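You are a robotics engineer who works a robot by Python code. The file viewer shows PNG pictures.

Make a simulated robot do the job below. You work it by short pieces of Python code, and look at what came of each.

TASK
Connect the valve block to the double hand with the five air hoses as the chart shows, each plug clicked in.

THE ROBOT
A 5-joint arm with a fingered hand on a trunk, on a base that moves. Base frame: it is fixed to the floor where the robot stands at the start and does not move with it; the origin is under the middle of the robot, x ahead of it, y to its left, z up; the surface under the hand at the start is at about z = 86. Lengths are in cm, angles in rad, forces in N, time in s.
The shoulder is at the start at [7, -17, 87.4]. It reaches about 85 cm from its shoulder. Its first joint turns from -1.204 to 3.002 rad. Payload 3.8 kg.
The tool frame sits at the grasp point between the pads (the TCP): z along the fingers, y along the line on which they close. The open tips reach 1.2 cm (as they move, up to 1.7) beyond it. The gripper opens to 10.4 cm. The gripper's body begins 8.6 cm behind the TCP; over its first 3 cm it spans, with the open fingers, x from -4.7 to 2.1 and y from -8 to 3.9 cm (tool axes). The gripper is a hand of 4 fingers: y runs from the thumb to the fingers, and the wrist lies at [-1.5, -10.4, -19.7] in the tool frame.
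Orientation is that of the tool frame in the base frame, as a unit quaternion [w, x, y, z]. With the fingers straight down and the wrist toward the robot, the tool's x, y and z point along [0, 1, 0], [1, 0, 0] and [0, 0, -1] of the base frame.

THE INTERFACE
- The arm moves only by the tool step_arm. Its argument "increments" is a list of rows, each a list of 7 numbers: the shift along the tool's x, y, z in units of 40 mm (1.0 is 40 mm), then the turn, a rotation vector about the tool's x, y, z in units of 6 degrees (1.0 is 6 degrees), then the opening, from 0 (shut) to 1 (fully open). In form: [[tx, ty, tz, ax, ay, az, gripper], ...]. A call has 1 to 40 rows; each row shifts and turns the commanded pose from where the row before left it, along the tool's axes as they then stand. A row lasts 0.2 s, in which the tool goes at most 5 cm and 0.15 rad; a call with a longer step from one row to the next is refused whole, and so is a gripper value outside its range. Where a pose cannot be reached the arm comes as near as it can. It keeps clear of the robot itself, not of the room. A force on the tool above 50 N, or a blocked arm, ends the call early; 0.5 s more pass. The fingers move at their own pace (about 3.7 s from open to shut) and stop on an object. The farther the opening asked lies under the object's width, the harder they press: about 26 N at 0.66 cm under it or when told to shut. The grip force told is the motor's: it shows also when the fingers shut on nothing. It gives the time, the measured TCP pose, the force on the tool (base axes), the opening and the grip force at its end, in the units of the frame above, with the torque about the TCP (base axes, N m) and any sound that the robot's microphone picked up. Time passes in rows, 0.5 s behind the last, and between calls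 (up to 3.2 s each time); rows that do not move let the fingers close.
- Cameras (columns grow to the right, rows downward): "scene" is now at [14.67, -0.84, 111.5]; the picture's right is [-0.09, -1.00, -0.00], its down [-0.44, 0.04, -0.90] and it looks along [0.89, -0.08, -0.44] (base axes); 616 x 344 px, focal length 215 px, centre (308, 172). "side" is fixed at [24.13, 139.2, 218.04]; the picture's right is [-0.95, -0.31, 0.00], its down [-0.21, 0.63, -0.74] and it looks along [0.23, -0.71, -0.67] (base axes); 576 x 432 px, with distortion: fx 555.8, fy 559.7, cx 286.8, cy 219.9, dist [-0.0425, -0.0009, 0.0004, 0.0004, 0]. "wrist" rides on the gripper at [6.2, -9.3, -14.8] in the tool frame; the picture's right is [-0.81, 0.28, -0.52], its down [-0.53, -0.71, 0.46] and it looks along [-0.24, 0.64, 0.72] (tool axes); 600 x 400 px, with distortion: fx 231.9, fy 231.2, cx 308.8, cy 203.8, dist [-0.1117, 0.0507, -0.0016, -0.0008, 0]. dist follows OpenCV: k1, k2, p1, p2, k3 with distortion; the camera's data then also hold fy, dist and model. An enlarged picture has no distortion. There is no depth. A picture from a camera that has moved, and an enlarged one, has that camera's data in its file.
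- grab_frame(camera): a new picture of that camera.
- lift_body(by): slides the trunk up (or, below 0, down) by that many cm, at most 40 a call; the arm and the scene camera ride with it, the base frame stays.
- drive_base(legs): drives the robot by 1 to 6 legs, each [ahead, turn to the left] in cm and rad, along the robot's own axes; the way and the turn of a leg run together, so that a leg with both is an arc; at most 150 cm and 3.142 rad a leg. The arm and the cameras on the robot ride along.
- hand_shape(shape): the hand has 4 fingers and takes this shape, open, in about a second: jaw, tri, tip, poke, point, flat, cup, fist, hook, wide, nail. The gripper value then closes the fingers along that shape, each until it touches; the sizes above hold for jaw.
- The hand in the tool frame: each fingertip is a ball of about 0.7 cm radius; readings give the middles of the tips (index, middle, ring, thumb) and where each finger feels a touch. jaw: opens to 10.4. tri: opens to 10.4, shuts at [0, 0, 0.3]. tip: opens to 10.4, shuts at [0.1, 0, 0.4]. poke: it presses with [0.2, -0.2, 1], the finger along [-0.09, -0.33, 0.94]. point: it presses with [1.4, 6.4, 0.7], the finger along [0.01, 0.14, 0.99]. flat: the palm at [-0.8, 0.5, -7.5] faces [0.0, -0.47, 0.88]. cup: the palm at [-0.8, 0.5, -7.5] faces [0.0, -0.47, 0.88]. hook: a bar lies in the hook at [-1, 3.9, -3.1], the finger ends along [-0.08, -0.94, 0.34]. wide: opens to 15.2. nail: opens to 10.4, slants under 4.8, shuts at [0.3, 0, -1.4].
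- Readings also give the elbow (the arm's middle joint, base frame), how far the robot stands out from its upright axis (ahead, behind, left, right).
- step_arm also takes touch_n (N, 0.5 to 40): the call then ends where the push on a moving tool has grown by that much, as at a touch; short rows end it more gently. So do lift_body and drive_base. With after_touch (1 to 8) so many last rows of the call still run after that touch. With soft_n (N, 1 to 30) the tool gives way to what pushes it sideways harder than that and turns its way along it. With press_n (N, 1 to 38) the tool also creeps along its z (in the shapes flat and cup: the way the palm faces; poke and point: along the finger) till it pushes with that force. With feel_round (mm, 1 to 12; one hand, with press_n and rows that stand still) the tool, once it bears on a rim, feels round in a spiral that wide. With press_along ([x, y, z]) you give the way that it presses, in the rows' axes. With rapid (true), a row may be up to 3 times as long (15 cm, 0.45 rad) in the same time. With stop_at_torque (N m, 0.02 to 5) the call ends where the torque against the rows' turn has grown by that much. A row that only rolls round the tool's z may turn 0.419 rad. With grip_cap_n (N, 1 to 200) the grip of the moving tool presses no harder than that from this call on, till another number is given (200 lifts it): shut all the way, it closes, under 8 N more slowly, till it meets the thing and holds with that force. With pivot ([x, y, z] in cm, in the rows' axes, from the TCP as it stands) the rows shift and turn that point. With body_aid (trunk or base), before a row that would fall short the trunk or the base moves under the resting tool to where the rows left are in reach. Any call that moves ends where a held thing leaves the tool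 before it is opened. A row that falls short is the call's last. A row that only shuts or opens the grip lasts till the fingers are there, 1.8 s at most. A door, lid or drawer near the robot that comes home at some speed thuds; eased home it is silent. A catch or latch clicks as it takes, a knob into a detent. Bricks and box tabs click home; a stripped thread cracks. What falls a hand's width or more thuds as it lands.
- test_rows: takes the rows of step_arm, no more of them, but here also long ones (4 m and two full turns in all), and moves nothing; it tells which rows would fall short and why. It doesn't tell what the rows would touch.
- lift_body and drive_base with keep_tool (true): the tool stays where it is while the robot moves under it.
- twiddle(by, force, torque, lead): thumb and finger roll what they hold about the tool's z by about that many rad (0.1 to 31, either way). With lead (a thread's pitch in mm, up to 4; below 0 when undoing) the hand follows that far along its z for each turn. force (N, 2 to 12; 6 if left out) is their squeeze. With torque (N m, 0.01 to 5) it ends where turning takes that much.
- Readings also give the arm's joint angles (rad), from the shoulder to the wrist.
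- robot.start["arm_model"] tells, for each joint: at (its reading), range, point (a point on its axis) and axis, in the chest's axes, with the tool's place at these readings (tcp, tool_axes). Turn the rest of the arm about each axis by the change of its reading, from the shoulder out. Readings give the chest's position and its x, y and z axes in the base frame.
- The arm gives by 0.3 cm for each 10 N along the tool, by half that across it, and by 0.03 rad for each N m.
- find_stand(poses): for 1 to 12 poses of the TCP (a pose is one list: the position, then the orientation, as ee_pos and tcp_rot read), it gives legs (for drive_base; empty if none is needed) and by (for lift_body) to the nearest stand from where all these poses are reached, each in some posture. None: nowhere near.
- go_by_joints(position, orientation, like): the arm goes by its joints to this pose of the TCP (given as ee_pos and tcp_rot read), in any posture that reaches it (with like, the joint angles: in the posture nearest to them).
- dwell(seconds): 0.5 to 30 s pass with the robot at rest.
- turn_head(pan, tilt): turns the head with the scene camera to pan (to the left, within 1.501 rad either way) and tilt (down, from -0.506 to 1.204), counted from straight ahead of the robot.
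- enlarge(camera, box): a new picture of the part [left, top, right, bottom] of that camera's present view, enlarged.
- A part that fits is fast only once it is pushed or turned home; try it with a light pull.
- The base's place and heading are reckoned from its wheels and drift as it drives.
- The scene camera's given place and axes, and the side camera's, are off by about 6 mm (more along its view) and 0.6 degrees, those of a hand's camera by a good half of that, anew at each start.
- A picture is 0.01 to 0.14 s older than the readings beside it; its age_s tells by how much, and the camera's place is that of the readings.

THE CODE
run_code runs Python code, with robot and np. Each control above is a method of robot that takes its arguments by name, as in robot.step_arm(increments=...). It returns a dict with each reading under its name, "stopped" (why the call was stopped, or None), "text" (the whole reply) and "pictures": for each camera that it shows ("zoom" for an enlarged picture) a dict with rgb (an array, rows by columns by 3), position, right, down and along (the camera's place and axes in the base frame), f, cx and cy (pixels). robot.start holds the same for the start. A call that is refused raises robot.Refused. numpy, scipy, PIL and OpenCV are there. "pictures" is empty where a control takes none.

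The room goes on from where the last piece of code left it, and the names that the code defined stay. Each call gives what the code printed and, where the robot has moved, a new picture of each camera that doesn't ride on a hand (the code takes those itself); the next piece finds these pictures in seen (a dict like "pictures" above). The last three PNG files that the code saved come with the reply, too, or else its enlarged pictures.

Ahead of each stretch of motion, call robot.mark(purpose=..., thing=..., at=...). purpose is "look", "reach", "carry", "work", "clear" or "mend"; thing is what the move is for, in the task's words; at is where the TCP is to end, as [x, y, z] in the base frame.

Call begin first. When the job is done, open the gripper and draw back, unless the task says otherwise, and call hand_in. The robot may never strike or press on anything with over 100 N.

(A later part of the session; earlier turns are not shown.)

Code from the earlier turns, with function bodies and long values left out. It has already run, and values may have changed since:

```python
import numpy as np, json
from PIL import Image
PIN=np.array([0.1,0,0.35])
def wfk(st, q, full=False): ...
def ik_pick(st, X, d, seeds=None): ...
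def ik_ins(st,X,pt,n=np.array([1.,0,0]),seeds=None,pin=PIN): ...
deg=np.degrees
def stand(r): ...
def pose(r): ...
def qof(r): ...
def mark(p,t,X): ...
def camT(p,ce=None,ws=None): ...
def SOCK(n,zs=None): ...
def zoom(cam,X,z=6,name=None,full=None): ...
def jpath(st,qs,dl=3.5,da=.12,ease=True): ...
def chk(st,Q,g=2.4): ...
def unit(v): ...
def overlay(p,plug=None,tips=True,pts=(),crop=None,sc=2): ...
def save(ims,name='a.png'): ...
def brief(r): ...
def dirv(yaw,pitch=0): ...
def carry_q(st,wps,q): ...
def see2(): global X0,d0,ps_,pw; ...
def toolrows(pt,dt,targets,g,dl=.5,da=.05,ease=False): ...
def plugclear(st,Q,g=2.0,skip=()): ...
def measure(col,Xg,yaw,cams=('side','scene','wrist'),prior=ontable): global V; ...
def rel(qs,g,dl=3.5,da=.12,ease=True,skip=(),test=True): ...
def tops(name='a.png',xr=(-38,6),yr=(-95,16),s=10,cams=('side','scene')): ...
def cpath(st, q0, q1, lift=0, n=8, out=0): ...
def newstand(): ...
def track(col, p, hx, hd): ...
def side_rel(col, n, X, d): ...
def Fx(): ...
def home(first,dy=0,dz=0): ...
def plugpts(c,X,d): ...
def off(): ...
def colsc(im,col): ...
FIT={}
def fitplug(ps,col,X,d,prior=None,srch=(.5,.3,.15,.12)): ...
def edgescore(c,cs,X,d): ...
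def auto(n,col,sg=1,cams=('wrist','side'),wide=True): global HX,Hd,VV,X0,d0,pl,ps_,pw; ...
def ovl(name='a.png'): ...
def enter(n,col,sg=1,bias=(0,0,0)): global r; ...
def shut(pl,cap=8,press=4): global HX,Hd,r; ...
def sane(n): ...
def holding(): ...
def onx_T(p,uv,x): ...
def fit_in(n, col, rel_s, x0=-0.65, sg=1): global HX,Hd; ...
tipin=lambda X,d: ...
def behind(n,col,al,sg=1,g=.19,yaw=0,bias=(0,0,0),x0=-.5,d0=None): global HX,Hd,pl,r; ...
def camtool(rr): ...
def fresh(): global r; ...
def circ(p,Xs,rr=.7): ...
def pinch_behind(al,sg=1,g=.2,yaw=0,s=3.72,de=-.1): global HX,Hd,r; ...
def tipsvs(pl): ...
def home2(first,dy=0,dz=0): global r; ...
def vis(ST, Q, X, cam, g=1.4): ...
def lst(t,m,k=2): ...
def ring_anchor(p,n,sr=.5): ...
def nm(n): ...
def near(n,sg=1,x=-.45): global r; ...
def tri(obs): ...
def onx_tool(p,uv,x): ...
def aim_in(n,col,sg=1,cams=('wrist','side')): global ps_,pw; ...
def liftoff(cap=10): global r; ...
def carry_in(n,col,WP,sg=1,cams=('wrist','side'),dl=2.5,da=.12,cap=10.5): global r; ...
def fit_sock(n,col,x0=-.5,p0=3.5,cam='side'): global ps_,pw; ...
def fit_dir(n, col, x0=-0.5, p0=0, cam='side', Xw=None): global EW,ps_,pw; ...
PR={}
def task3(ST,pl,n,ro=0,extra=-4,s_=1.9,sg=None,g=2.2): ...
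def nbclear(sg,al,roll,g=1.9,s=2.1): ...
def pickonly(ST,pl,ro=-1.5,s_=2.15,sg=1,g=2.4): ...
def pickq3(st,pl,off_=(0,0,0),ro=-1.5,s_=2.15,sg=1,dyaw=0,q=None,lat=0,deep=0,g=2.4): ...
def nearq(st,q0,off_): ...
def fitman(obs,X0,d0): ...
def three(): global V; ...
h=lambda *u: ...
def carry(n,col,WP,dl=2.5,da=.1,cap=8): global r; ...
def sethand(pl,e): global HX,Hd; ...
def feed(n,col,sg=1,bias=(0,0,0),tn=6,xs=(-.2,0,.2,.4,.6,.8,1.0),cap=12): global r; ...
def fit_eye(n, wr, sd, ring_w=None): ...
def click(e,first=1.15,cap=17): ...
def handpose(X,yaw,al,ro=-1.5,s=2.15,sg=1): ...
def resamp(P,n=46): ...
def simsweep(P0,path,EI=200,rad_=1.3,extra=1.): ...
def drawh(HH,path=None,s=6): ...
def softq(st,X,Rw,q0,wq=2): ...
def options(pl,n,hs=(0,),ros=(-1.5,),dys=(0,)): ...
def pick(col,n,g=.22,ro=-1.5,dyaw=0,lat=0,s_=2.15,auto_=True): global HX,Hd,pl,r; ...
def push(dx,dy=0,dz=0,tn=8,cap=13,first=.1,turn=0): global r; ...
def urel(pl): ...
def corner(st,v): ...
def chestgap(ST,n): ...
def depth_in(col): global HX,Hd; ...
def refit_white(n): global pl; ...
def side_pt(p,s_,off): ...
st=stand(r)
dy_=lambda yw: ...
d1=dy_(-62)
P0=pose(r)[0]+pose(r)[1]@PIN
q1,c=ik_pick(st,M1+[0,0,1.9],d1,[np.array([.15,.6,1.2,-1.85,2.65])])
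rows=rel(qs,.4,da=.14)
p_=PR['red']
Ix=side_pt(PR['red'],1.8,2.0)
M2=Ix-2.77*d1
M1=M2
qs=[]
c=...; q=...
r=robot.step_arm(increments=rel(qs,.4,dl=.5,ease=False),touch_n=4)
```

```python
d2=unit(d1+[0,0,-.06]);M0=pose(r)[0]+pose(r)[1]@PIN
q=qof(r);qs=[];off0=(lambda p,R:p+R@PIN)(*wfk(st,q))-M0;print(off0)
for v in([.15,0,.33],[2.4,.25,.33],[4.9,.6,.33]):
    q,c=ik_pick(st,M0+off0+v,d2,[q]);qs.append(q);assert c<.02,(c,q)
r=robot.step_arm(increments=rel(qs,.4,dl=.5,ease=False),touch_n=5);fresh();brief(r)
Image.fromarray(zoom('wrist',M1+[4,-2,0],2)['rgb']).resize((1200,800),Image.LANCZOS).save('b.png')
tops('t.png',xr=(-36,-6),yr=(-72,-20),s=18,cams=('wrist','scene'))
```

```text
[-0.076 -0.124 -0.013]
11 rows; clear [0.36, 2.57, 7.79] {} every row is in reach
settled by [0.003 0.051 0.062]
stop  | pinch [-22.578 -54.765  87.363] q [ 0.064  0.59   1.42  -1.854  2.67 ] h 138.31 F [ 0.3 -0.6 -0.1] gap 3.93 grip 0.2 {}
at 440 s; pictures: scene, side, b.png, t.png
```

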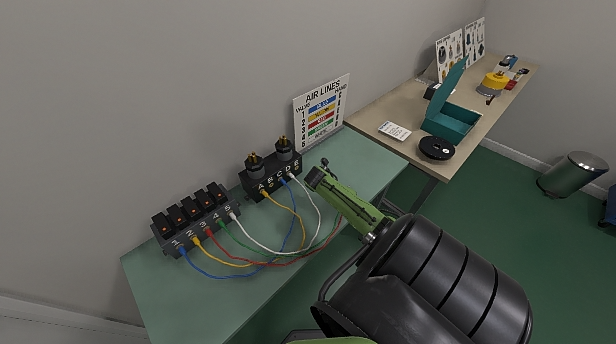

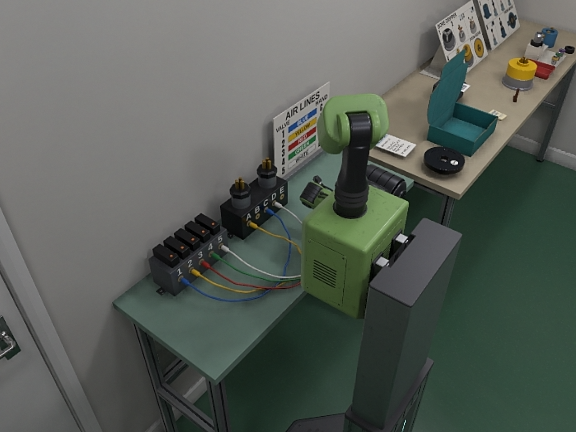

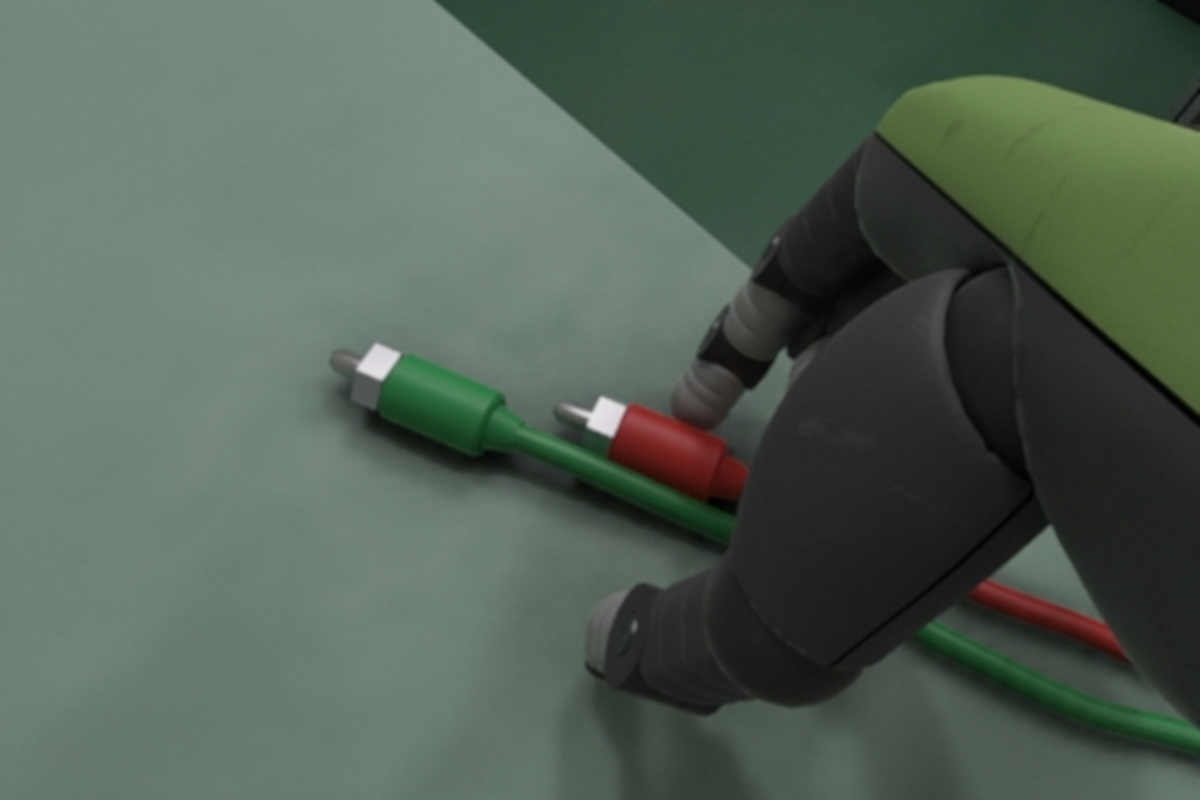

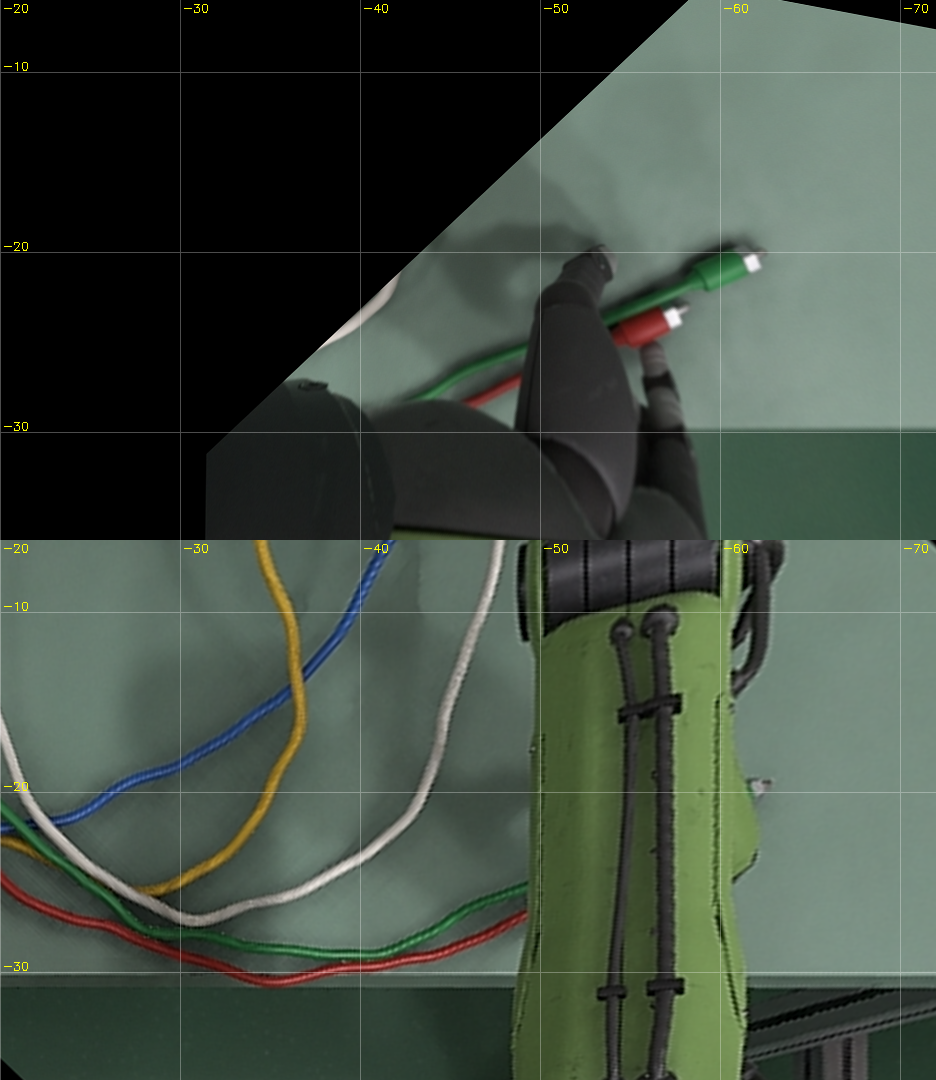

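```python
ims=[]
for col,X,yw in(('green',(-20.2,-62),-69),('red',(-23.2,-57.6),-69)):
    PR[col]=measure(col,X,yw,cams=('wrist',));ims.append(np.array(Image.open('a.png')))
Image.fromarray(np.hstack(ims)).save('a.png')
options(PR['green'],'B',hs=(-2,0,2),ros=(-1.5,-4))
```

```text
plug [-20.239 -61.485  86.781] yaw -66.0 pitch -0.1 inliers [35] of [37]
plug [-23.341 -57.41   86.779] yaw -67.4 pitch 0.0 inliers [28] of [33]
-2 -1.5 0 [ True] al [21.] roll [18.6] [[ 0.21  0.64  1.2  -1.82  2.61]] [[ 0.32  0.35  1.54 -1.55  1.72]] {'A': 1.36, 'C': 0.18}
-2 -4 0 [ True] al [25.1] roll [18.8] [[ 0.15  0.64  1.27 -1.78  2.69]] [[ 0.27  0.35  1.58 -1.5   1.78]] {'A': 1.35, 'C': 0.15}
0 -1.5 0 [ True] al [18.6] roll [19.1] [[ 0.24  0.62  1.09 -1.76  2.58]] [[ 0.33  0.34  1.45 -1.52  1.69]] {'A': 1.37, 'C': 0.15}
0 -4 0 [ True] al [22.9] roll [19.2] [[ 0.18  0.62  1.18 -1.73  2.67]] [[ 0.29  0.34  1.5  -1.46  1.75]] {'A': 1.37, 'C': 0.13}
2 -1.5 0 [ True] al [15.8] roll [19.6] [[ 0.29  0.6   0.97 -1.69  2.54]] [[ 0.36  0.32  1.36 -1.49  1.65]] {'A': 1.38, 'C': 0.13}
2 -4 0 [ True] al [20.6] roll [19.7] [[ 0.22  0.6   1.07 -1.67  2.64]] [[ 0.31  0.33  1.42 -1.43  1.72]] {'A': 1.38, 'C': 0.11}
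at 440 s; pictures: a.png
```

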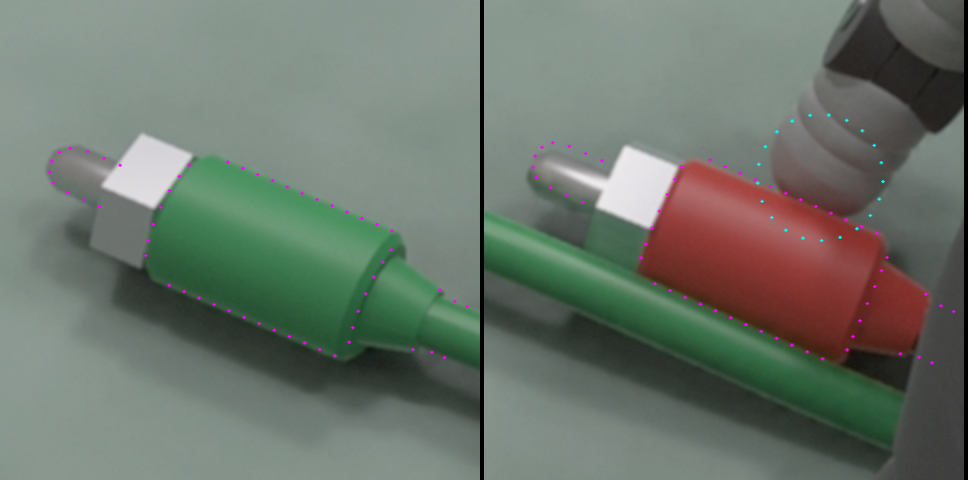

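```python
pl=PR['green'];S=SOCK('B');st=stand(r)
qg=pickq3(st,pl,s_=2.05);q1=nearq(st,qof(r),[-.15,-.3,1.5]);q2=nearq(st,qg,[0,0,1.8])
rows=rel([q1,q2],.4,dl=1.3)
for i,w in enumerate(rows):
    if i>=3:w[6]=.22
mark('reach','green air hose plug',wfk(st,qg)[0])
r=robot.step_arm(increments=rows);fresh();brief(r);p0=pl
pl=measure('green',pl[0],deg(np.arctan2(pl[1][1],pl[1][0])),cams=('wrist',))
assert FIT['n'][0]>17 and np.linalg.norm(pl[0]-p0[0])<.6 and abs(r['finger_gap']-.22*10.4)<.4
qg=pickq3(st,pl,s_=2.05);P,R=wfk(st,qg);HX=R.T@(pl[0]-P);Hd=R.T@pl[1]
WP=[((-19.4,-60.7,89.4),-64,3),((-15.5,-58,93.5),-55,9),((-10.5,-52.5,96.5),-40,11),((-6,-45,97),-22,9),((-3.2,-37.6,95.8),-5,5),((-2.4,-36.4,93.4),0,2),(S+[-2.3,0,.1],0)]
qs=carry_q(st,WP,qg);Q=jpath(st,[qg]+qs,2,.08);print(len(Q),chk(st,Q[3:],1.5),plugclear(st,Q,1.2))
```

```text
pick [-21.073 -59.612  86.783] [ 0.248  0.617  1.089 -1.756  2.58 ] c=0.000 alpha=19 [0.03, 2.48, 8.3] {}
8 rows; clear [0.97, 3.37, 9.0] {} every row is in reach
settled by [-0.051  0.025  0.093]
stop  | pinch [-21.038 -59.67   88.443] q [ 0.242  0.635  1.145 -1.822  2.569] h 138.31 F [-0.4  0.8  0.1] gap 2.19 grip 0.0 {}
plug [-20.366 -61.598  86.78 ] yaw -63.8 pitch -0.0 inliers [23] of [24]
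  pick [-21.272 -59.759  86.781] [ 0.216  0.624  1.127 -1.743  2.566] c=0.000 alpha=19 [0.03, 2.47, 8.24] {}
   ((-19.4, -60.7, 89.4), -64, 3) [ 0.187  0.636  1.26  -1.814  2.613] c=0.000 roll 3 [2.52, 4.89, 10.4]
   ((-15.5, -58, 93.5), -55, 9) [ 0.111  0.655  1.52  -1.796  2.606] c=0.000 roll 9 [6.26, 8.07, 13.25]
   ((-10.5, -52.5, 96.5), -40, 11) [ 0.099  0.626  1.698 -1.735  2.444] c=0.000 roll 13 [9.07, 10.56, 13.92]
   ((-6, -45, 97), -22, 9) [ 0.146  0.524  1.756 -1.667  2.153] c=0.000 roll 16 [6.78, 8.07, 12.64]
   ((-3.2, -37.6, 95.8), -5, 5) [ 0.207  0.398  1.73  -1.622  1.84 ] c=0.000 roll 17 [4.51, 5.31, 9.48]
   ((-2.4, -36.4, 93.4), 0, 2) [ 0.238  0.363  1.632 -1.57   1.731] c=0.000 roll 18 [3.73, 4.11, 7.49]
   (array([ -2.3  , -36.5  ,  91.718]), 0) [ 0.257  0.352  1.562 -1.55   1.714] c=0.000 roll 18 [3.65, 3.95, 5.93]
21 [3.63, 3.95, 5.93] {'A': 2.16, 'C': 0.98}
at 442 s; pictures: scene, side, a.png
```

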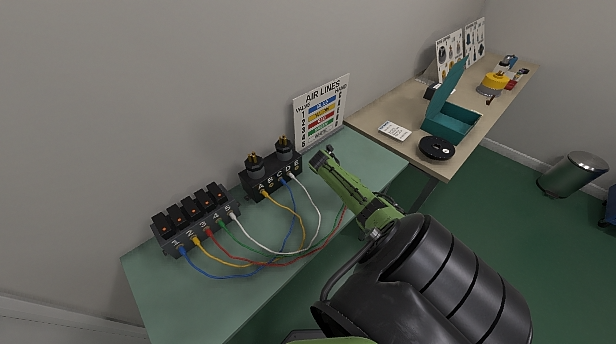

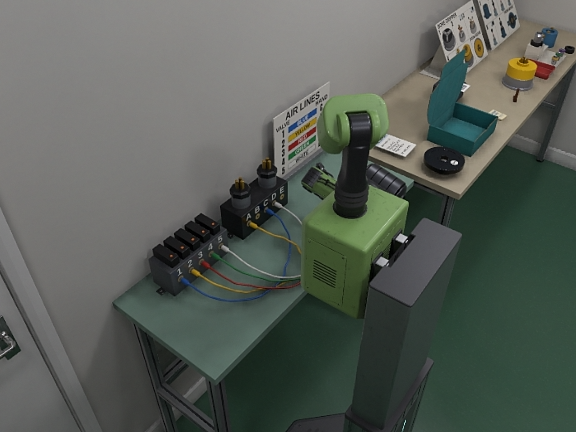

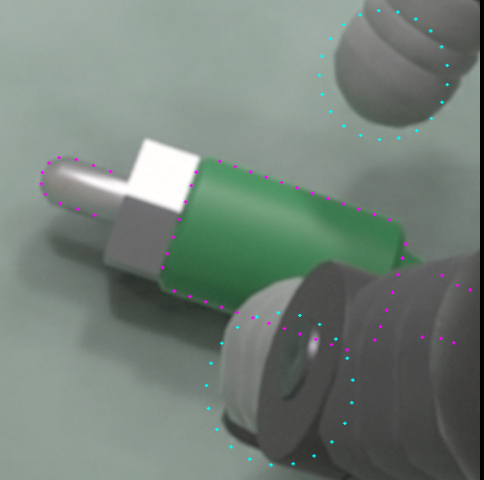

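```python
ok=pick('green','B',g=.22,s_=2.05,auto_=False);print('picked',ok)
if ok:
    de=depth_in('green')
    if de<.2:carry_in('B','green',WP,sg=-1,dl=2,da=.08,cap=8)
else:see2()
```

```text
pick [-21.272 -59.759  86.781] [ 0.215  0.624  1.128 -1.743  2.566] c=0.000 alpha=19 [0.03, 2.47, 8.24] {}
  pick [-21.272 -59.759  87.081] [ 0.209  0.627  1.145 -1.752  2.572] c=0.000 alpha=19 [0.33, 2.77, 8.5] {}
4 rows; clear [0.33, 2.77, 8.5] {} 
settled by [-0.104  0.021 -0.121]
stop  | pinch [-21.31  -59.703  86.882] q [ 0.202  0.627  1.15  -1.745  2.584] h 138.31 F [0.4 0.7 1.2] gap 2.21 grip 0.1 {'touch': [[-0.54, 1.82, 1.14], None, None, None]}
stop  | pinch [-21.234 -59.703  87.045] q [ 0.206  0.627  1.147 -1.747  2.58 ] h 138.26 F [0.6 0.1 3.8] gap 2.08 grip 0.1 {'mean force': [0.49, 0.94, 3.61], 'touch': [[-0.49, 1.83, 1.22], None, None, None]}
stop  | pinch [-21.251 -59.773  86.985] q [ 0.206  0.627  1.147 -1.745  2.58 ] h 138.25 F [ 0.6 -0.3  3.2] gap 1.13 grip 7.9 {'mean force': [-0.07, -0.35, 3.47], 'touch': [[-0.06, 0.98, 0.58], None, None, [0.02, -0.66, 0.37]]}
[[0.18, 1.17, 0.41], [-0.79, -0.27, -5.74], [-2.52, -0.49, -6.56], [0.01, -1.23, 0.26]]
stop  | pinch [-21.255 -59.774  87.764] q [ 0.206  0.634  1.173 -1.78   2.569] h 138.18 F [-0.4 -0.8 -0.3] gap 1.06 grip 3.8 {'touch': [[0.13, 0.87, 0.37], None, None, [0.08, -0.64, 0.52]]}
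[[0.13, 1.34, 0.42], [-0.85, -0.33, -5.41], [-2.47, -0.59, -6.16], [0.01, -1.23, 0.26]]
settled by [-0.064  0.175  0.006]
picked True
plug [-20.523 -61.597  87.9  ] yaw -63.3 pitch -0.3 inliers [24] of [24]
in hand: hex front [2.166 0.164 0.937] dir [ 0.941 -0.01   0.339] alpha 19.8 beta -0.6 ahead of pinch 2.14 axis off [ 0.052  0.185 -0.138]
delta -0.15
   ((-19.4, -60.7, 89.4), -64, 3) [ 0.181  0.632  1.273 -1.814  2.637] c=0.000 roll 4 [2.36, 4.71, 10.17]
   ((-15.5, -58, 93.5), -55, 9) [ 0.105  0.651  1.531 -1.793  2.63 ] c=0.000 roll 10 [6.11, 7.84, 13.2]
   ((-10.5, -52.5, 96.5), -40, 11) [ 0.094  0.622  1.708 -1.732  2.466] c=0.000 roll 14 [8.94, 10.34, 14.07]
   ((-6, -45, 97), -22, 9) [ 0.14   0.52   1.766 -1.666  2.174] c=0.000 roll 17 [6.76, 8.05, 12.75]
   ((-3.2, -37.6, 95.8), -5, 5) [ 0.2    0.394  1.742 -1.622  1.86 ] c=0.000 roll 18 [4.56, 5.42, 9.62]
   ((-2.4, -36.4, 93.4), 0, 2) [ 0.23   0.359  1.646 -1.571  1.751] c=0.000 roll 18 [3.84, 4.26, 7.65]
   (array([ -2.3  , -36.5  ,  91.718]), 0) [ 0.248  0.348  1.576 -1.552  1.735] c=0.000 roll 19 [3.76, 4.11, 6.1]
21 rows; clear [1.45, 3.86, 6.1] {'A': 1.89, 'C': 0.94} 
settled by [0.04  0.01  0.034]
stop  | pinch [ -4.565 -36.233  91.673] q [ 0.246  0.348  1.578 -1.551  1.727] h 138.18 F [-0.6 -0.1 -0.5] gap 1.06 grip 3.7 {'touch': [[0.07, 0.93, 0.47], None, None, [0.06, -0.54, 0.51]]}
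[[0.13, 1.34, 0.42], [-0.79, -0.31, -5.4], [-2.47, -0.59, -6.16], [0.07, -1.21, 0.25]]
anchor wrist [0.129 0.07  0.012]
plug [ -2.292 -36.27   92.233] yaw 0.3 pitch 1.1 inliers [22] of [24]
plug [ -2.248 -36.395  91.606] yaw 0.7 pitch 1.7 inliers [24, 12] of [24, 14]
in hand: hex front [2.159 0.236 1.089] dir [ 0.949 -0.024  0.314] alpha 18.3 beta -1.4 ahead of pinch 2.18 axis off [-0.01   0.29   0.054]
tip [-1.249  0.116  0.018]
to [ 0.289  0.341  1.528 -1.569  1.727] 2 rows [3.01, 3.36, 5.11]
settled by [-0.164  0.125  0.072]
stop  | pinch [ -3.728 -36.122  91.629] q [ 0.28   0.34   1.537 -1.562  1.739] h 138.18 F [ 0.4 -0.4  0.3] gap 1.06 grip 3.4 {'touch': [[0.12, 0.9, 0.42], None, None, [0.17, -0.6, 0.5]]}
anchor wrist [ 0.22  -0.001  0.031]
plug [ -1.358 -36.314  92.313] yaw -0.7 pitch 0.9 inliers [22] of [24]
plug [ -1.333 -36.486  91.415] yaw -0.6 pitch 0.2 inliers [23, 13] of [24, 15]
in hand: hex front [2.126 0.356 1.18 ] dir [ 0.945 -0.022  0.325] alpha 19.0 beta -1.2 ahead of pinch 2.18 axis off [-0.033  0.403  0.123]
tip [-0.333  0.003 -0.199]
settled by [-0.055 -0.043 -0.068]
stop stopped in row 9: the force on the tool changed by as much as was asked; the commanded pose now lies on the row's line, as far along as the tool got | pinch [ -2.851 -36.422  91.606] q [ 0.321  0.338  1.479 -1.555  1.712] h 138.22 F [-3.1 -0.7 -0.5] gap 1.0 grip 12.1 {'touch': [[0.05, 0.81, 0.38], None, None, [0.0, -0.67, 0.38]]}
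at 458 s; pictures: scene, side, a.png, b.png, c.png
```

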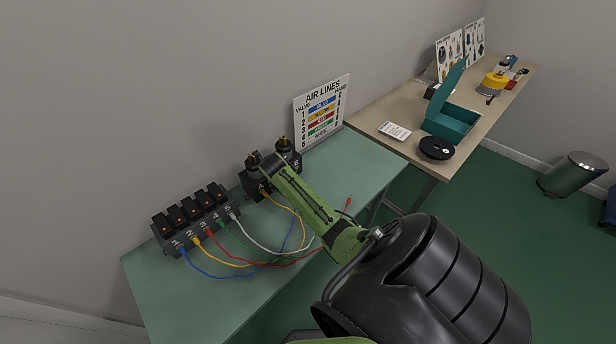

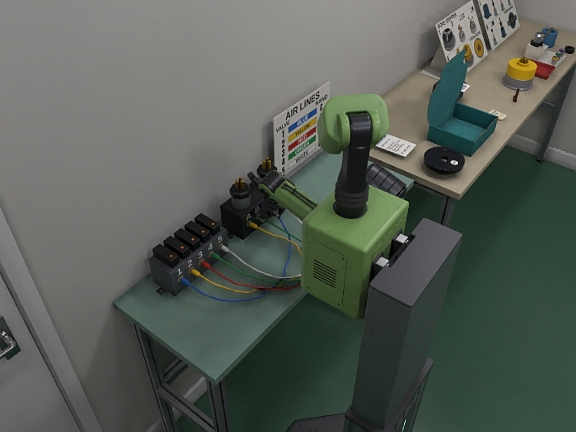

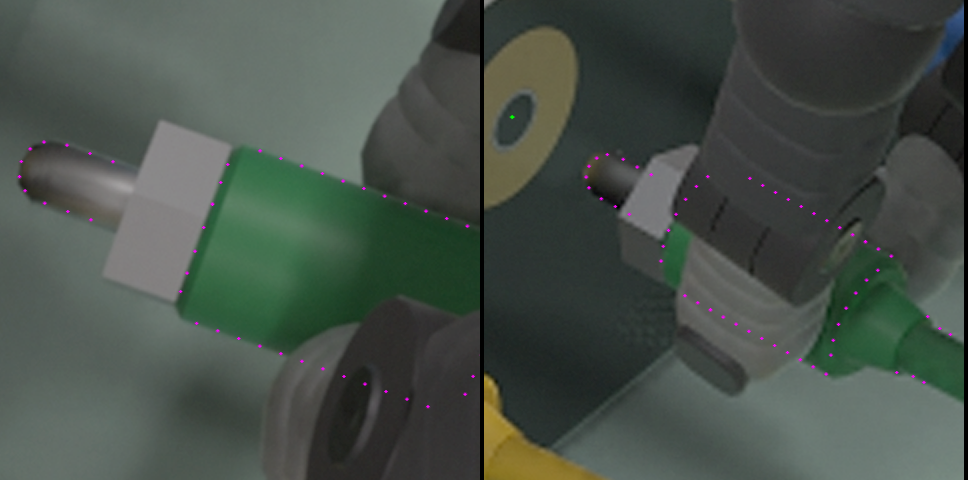

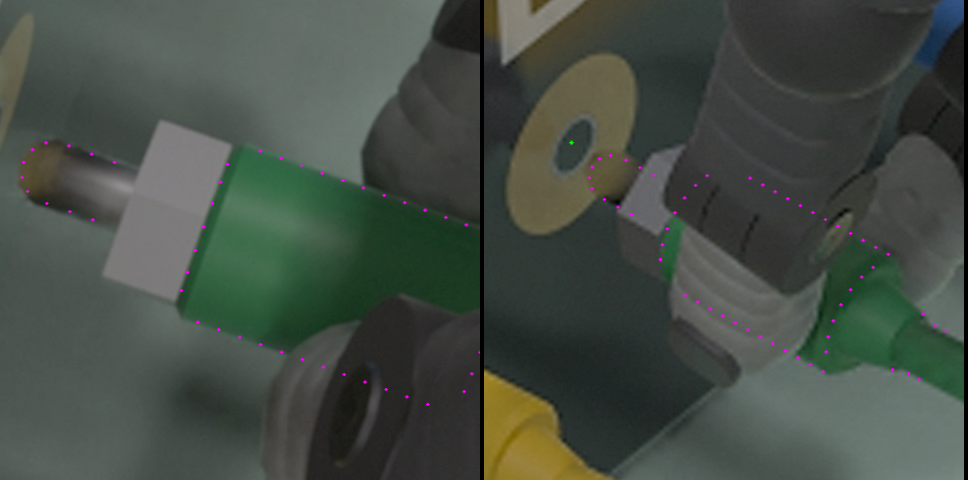

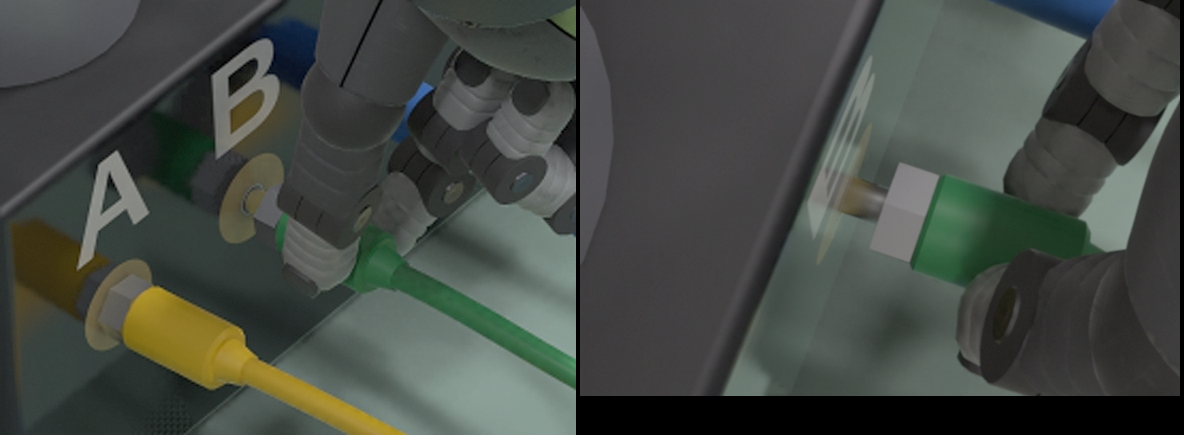

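```python
pl=fit_dir('B','green',-.65,0);u=urel(pl);print(pl[0]-2.1*pl[1]-S,r['fingertips'])
```

```text
anchor wrist [0.177 0.066 0.002]
anchor kept [ 0.22  -0.001  0.031]
plug [ -0.592 -36.59   91.618] yaw 0.9 pitch -0.0 inliers [23] of [23]
plug [ -0.658 -36.513  91.607] yaw 1.0 pitch 0.9 inliers [13] of [16]
rear off axis [-4.507 -0.083 -0.068] hand offset [0.154 0.075 0.014]
s 2.04 beta -2.8 u 0.09
[-2.758 -0.051 -0.042] [[0.13, 1.3, 0.37], [-0.84, -0.18, -5.9], [-2.54, -0.42, -6.47], [-0.02, -1.07, 0.34]]
at 458 s; pictures: f.png
```

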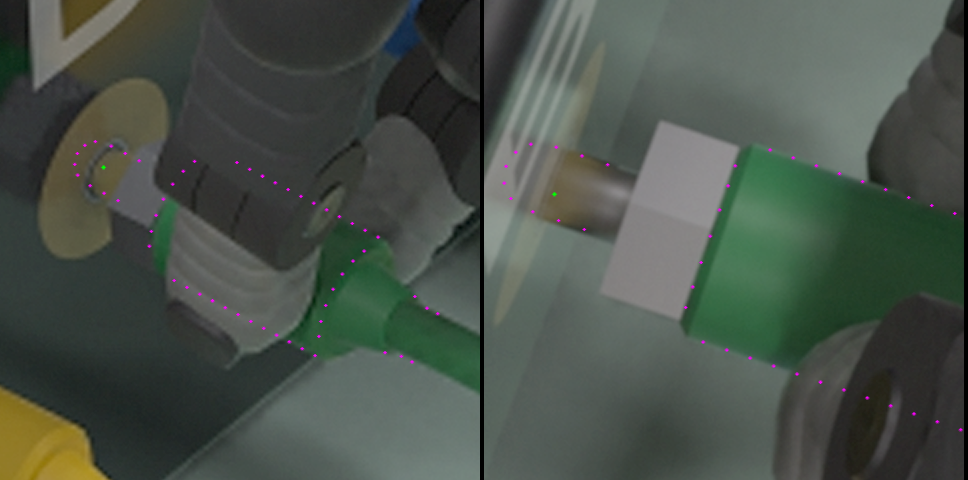

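```python
mark('work','green air hose plug into port B',pose(r)[0]+[.5,0,0])
push(.5,.05,.03,tn=7.5,cap=13,first=0)
pl=fit_dir('B','green',-.53,0);u=urel(pl);print(pl[0]-2.1*pl[1]-S)
```

```text
to [ 0.338  0.334  1.457 -1.549  1.708] 5 rows [1.74, 2.06, 4.02]
settled by [-0.079  0.215 -0.065]
stop  | pinch [ -2.728 -36.219  91.729] q [ 0.331  0.33   1.469 -1.557  1.71 ] h 138.24 F [-8.8 -1.7  0.4] gap 1.06 grip 12.6 {'touch': [[0.02, 0.99, 0.43], None, None, [-0.07, -0.54, 0.44]]}
[[0.13, 1.3, 0.37], [-0.84, -0.18, -5.9], [-2.54, -0.42, -6.47], [-0.02, -1.07, 0.34]]
anchor wrist [ 0.299  0.538 -0.1  ]
anchor kept [ 0.22  -0.001  0.031]
plug [ -0.548 -36.46   91.618] yaw -0.3 pitch -0.0 inliers [22] of [23]
plug [ -0.542 -36.498  91.614] yaw -0.2 pitch 0.2 inliers [10] of [16]
rear off axis [-4.392  0.019 -0.016] hand offset [ 0.226 -0.036  0.038]
s 1.96 beta -1.5 u 0.10
[-2.642  0.011 -0.01 ]
at 459 s; pictures: scene, side, f.png
```

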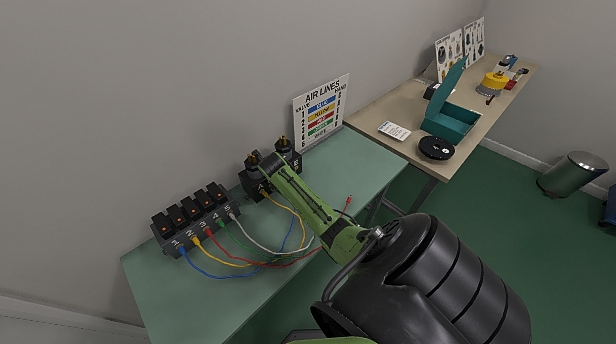

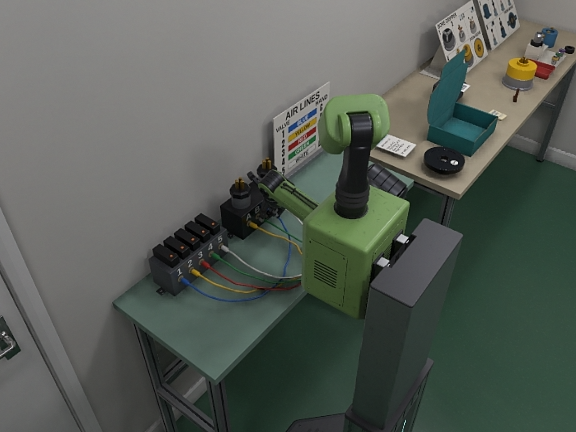

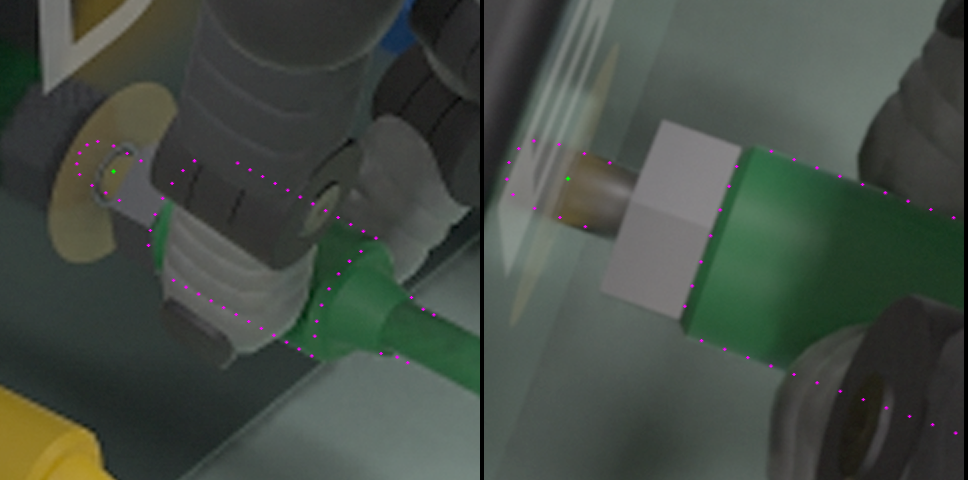

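```python
ok=click(np.array([0,.02,-.05]),first=1.5+Fx()*.055);print(ok);see2()
```

```text
to [ 0.364  0.324  1.422 -1.543  1.702] 9 rows [1.13, 1.45, 3.63]
settled by [-0.029  0.113 -0.119]
stop  | pinch [ -1.746 -36.279  91.786] q [ 0.365  0.326  1.424 -1.545  1.702] h 138.24 F [-11.   -0.4   0.8] gap 0.99 grip 17.0 {'touch': [[0.11, 0.94, 0.44], None, None, [-0.01, -0.54, 0.34]], 'heard': 'snap'}
[[0.19, 1.24, 0.46], [-0.84, -0.18, -5.9], [-2.54, -0.42, -6.47], [0.01, -0.99, 0.18]]
to [ 0.33   0.333  1.473 -1.562  1.71 ] 4 rows [1.43, 1.75, 3.87]
stop  | pinch [ -2.226 -36.473  92.208] q [ 0.342  0.337  1.464 -1.55   1.714] h 138.25 F [ 0.5 -4.3  5.2] gap 1.0 grip 5.1 {'touch': [[-0.01, 0.4, 0.71], None, None, [0.28, -0.28, 0.62]]}
settled by [0.166 0.098 0.034]
True
[  0.336 -36.726  92.019] [ 1.    -0.006  0.001]
at 463 s; pictures: scene, side, a.png
```

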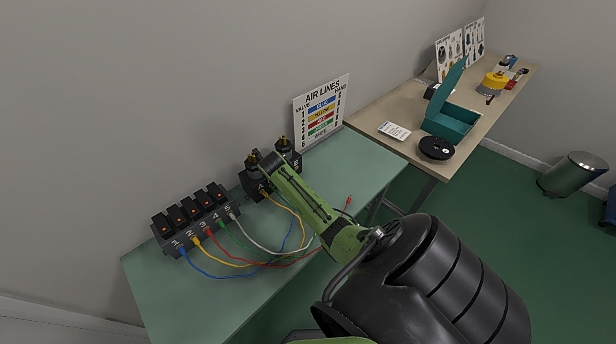

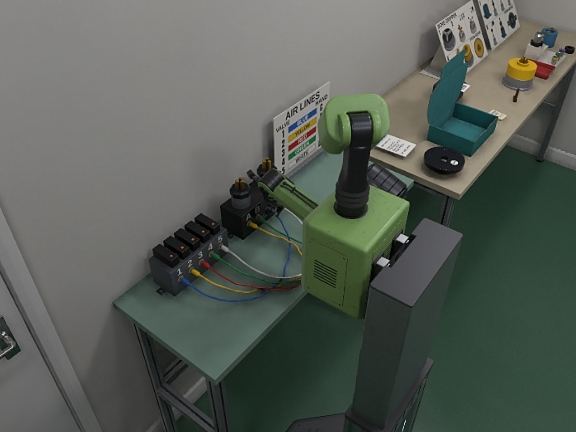

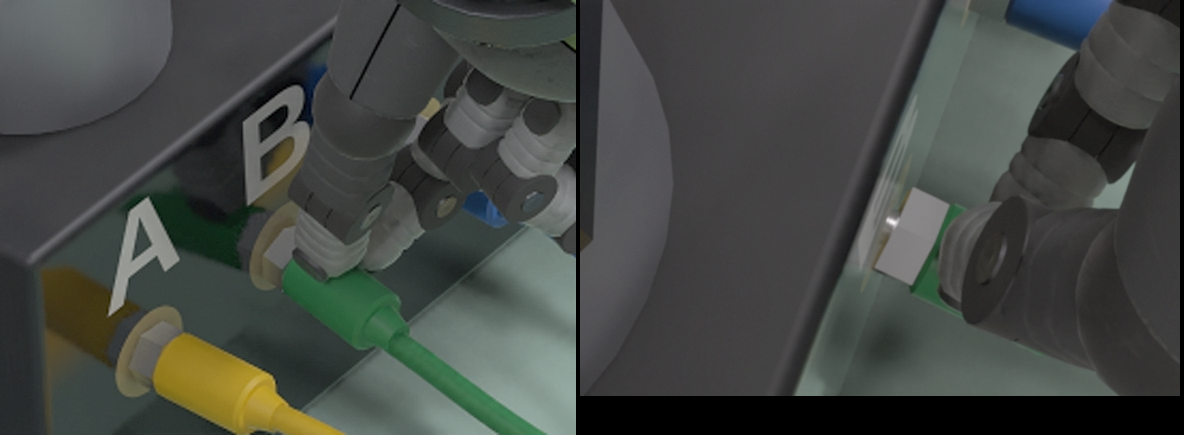

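```python
mark('clear','green air hose plug in port B',pose(r)[0])
r=robot.step_arm(increments=[[0]*6+[.19]]);fresh();brief(r);print(r['fingertips'])
ps_=zoom('side',S+[-1.5,1.5,0],16);pw=zoom('wrist',S+[-1,0,0],5.5)
save([overlay(ps_,(S,dirv(0)),tips=False)]);Image.fromarray(pw['rgb']).resize((1200,792),Image.LANCZOS).save('b.png')
```

```text
settled by [-0.131  0.235 -0.119]
stop  | pinch [ -2.068 -36.367  92.148] q [ 0.338  0.334  1.471 -1.552  1.717] h 138.3 F [-0.5  0.2  0. ] gap 2.1 grip 0.2 {'mean force': [-0.17, -0.44, 0.71]}
[[0.03, 1.68, 0.44], [-0.93, -0.33, -4.69], [-2.5, -0.69, -5.41], [0.03, -1.74, 0.3]]
at 465 s; pictures: scene, side, a.png, b.png
```

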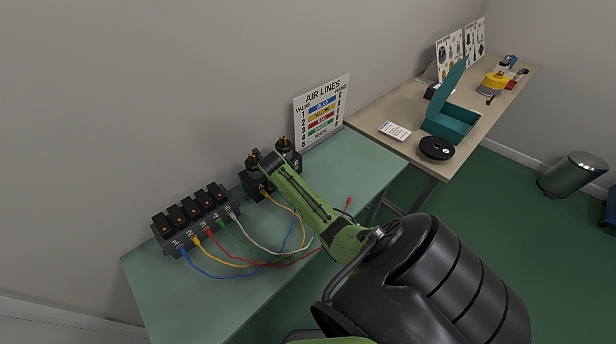

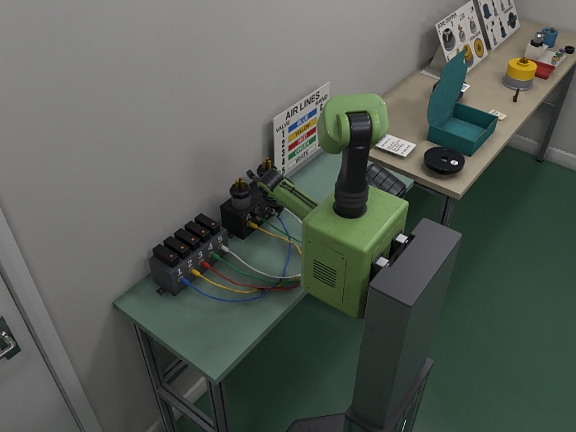

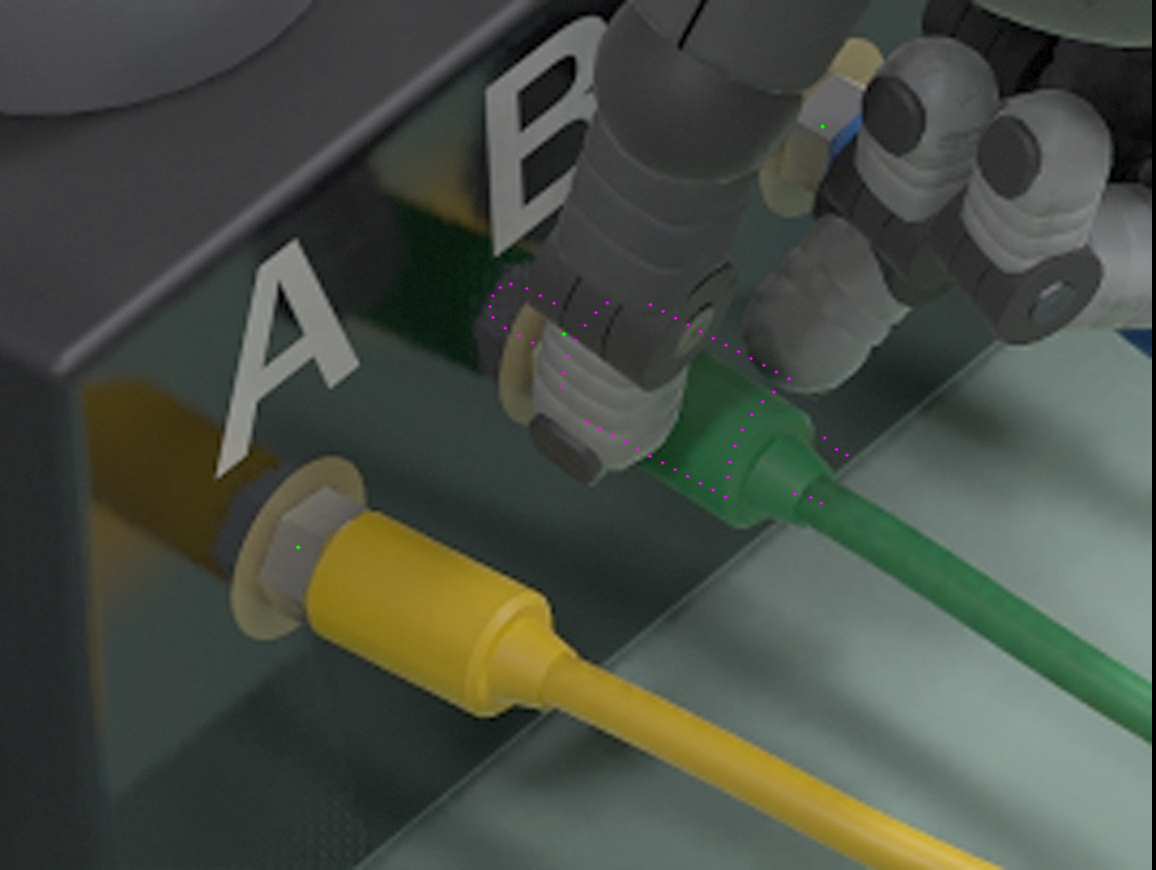

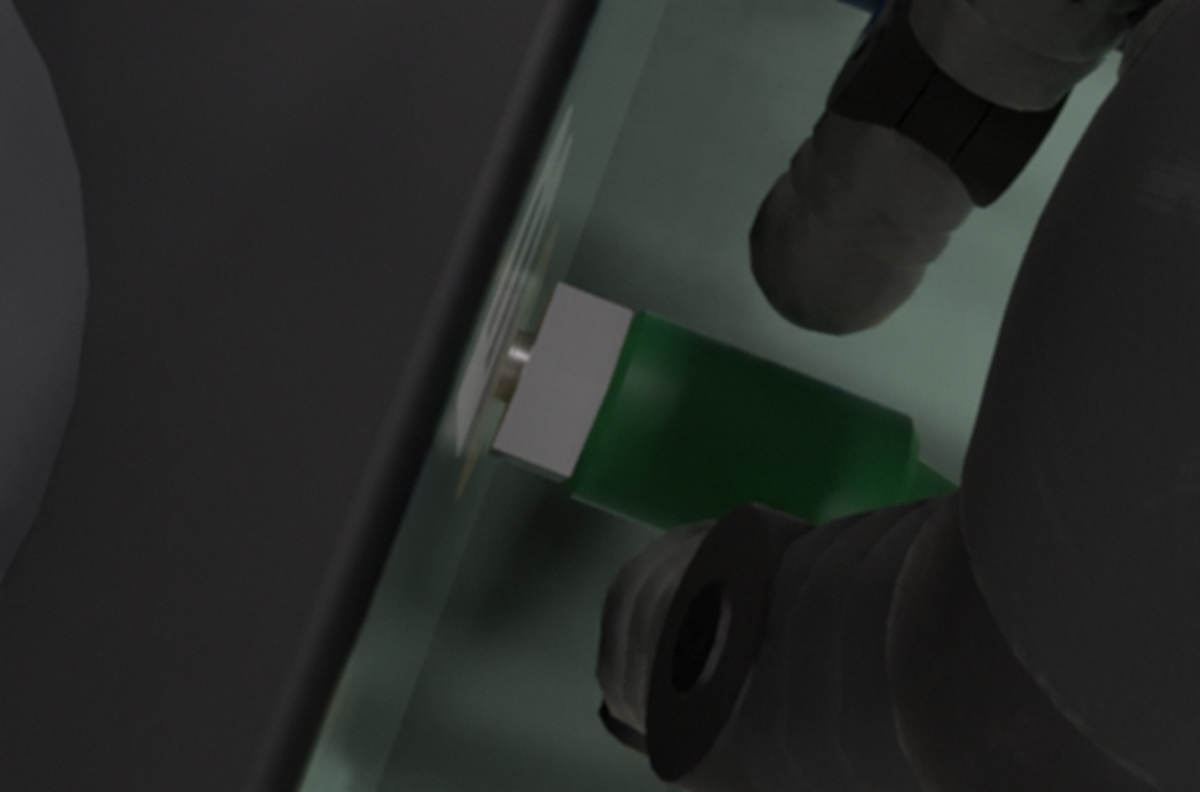

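```python
c0=camT(pw)['position'].copy()
pl=fit_eye('B',[(0,(527,367)),(-.68,(614,407)),(-2.92,(878,506))],[(-3.6,(817,500)),(-2.92,(770,468))],(507,363))
EW=camT(pw)['position']-c0;sethand(pl,EW);urel(pl)
save([overlay(p,pl,crop=pl[0]-1.3*pl[1],tips=False) for p in(ps_,pw)],'c.png')
P,R=pose(r);dt=R.T@dirv(0);a=np.arctan2(dt[2],dt[0]);wt=np.array([-np.sin(a),0,np.cos(a)]);print(dt,deg(a))
pt=PIN+[0,.1,0]-.25*wt
rows,end=toolrows(pt,dt,[(pl[0]-2.15*pl[1]-EW,dirv(0))],.19,dl=.4,da=.07)
st=stand(r);q,c=ik_ins(st,pl[0]-2.15*pl[1],dt,dirv(0),[qof(r)],pin=pt);print(plugclear(st,[qof(r),q],2.1))
```

```text
anchor wrist [ 0.18  -0.063  0.02 ]
hex -0.16 yaw -1.2 pitch 5.2 [-0.01  0.01  0.    0.05 -0.06 -0.07  0.02  0.04  0.03 -0.01  0.04  0.01] pinch off axis [ 0.042 -0.201]
in hand: hex front [1.574 0.206 1.393] dir [ 0.971 -0.038  0.237] alpha 13.7 beta -2.2 ahead of pinch 1.67 axis off [-0.147  0.27   0.647]
s 1.67 beta -2.2 u -0.10
[ 0.945 -0.028  0.326] 19.041938605447694
to [ 0.322  0.33   1.462 -1.531  1.722] 3 rows [1.53, 1.89, 3.97]
{'A': 1.02, 'C': -0.03}
at 465 s; pictures: c.png
```

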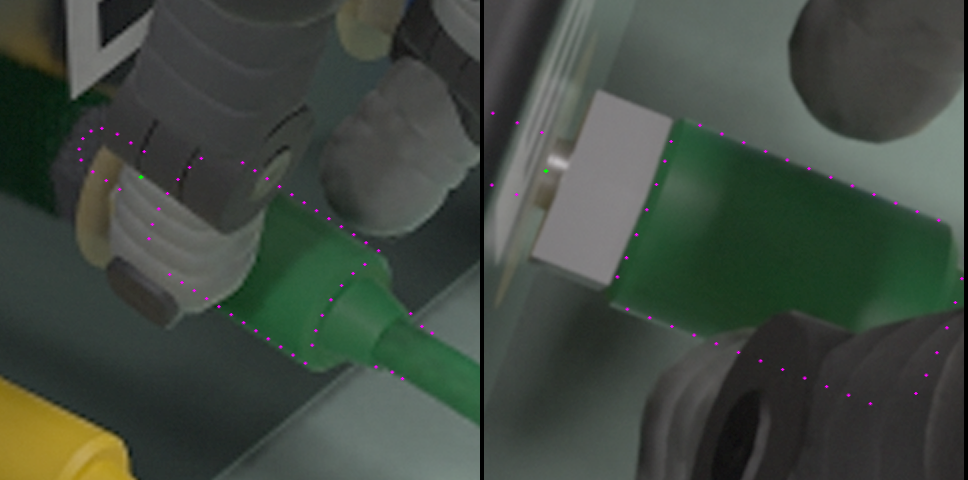

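```python
pt=PIN+[0,.2,0]-.22*wt
rows,end=toolrows(pt,dt,[(pl[0]-2.2*pl[1]-EW,dirv(0))],.16,dl=.35,da=.07)
mark('mend','green air hose plug in port B',end)
r=robot.step_arm(increments=rows+[[0]*6+[.16]],touch_n=3.5);fresh();brief(r)
sethand(pl,EW)
if not r['stopped'] and -.45<(HX-((HX-PIN)@Hd)*Hd-PIN)[2]<-.12:
    r=robot.step_arm(increments=[[0]*6+[0]]*2,grip_cap_n=7.5);fresh();brief(r);print(r['fingertips']);sethand(pl,EW)
pl=fit_dir('B','green',-.17,4);u=urel(pl);sethand(pl,EW);print(pl[0]-2.1*pl[1]-S)
```

```text
to [ 0.321  0.329  1.467 -1.535  1.723] 3 rows [1.55, 1.91, 4.04]
settled by [0.101 0.147 0.055]
stop stopped in row 4: the force on the tool changed by as much as was asked; the commanded pose now lies on the row's line, as far along as the tool got | pinch [ -2.509 -36.24   91.281] q [ 0.328  0.33   1.459 -1.534  1.717] h 138.29 F [ 0.2 -1.2  1.2] gap 1.55 grip 6.5 {'touch': [[0.05, 0.81, 0.27], None, None, [0.12, -0.7, 0.33]]}
in hand: hex front [2.268 0.023 0.716] dir [ 0.971 -0.039  0.235] alpha 13.6 beta -2.2 ahead of pinch 2.19 axis off [ 0.04   0.107 -0.148]
anchor wrist [ 0.157  0.079 -0.004]
anchor kept [ 0.22  -0.001  0.031]
plug [ -0.088 -36.556  91.606] yaw -2.5 pitch 4.0 inliers [23] of [25]
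plug [ -0.173 -36.493  91.594] yaw -1.9 pitch 7.3 inliers [9] of [12]
rear off axis [-3.99   0.131 -0.51 ] hand offset [0.135 0.061 0.014]
s 2.23 beta -2.3 u 0.22
in hand: hex front [2.313 0.132 0.697] dir [ 0.979 -0.041  0.198] alpha 11.4 beta -2.3 ahead of pinch 2.23 axis off [ 0.028  0.222 -0.094]
[-2.255  0.074 -0.289]
at 466 s; pictures: scene, side, f.png
```

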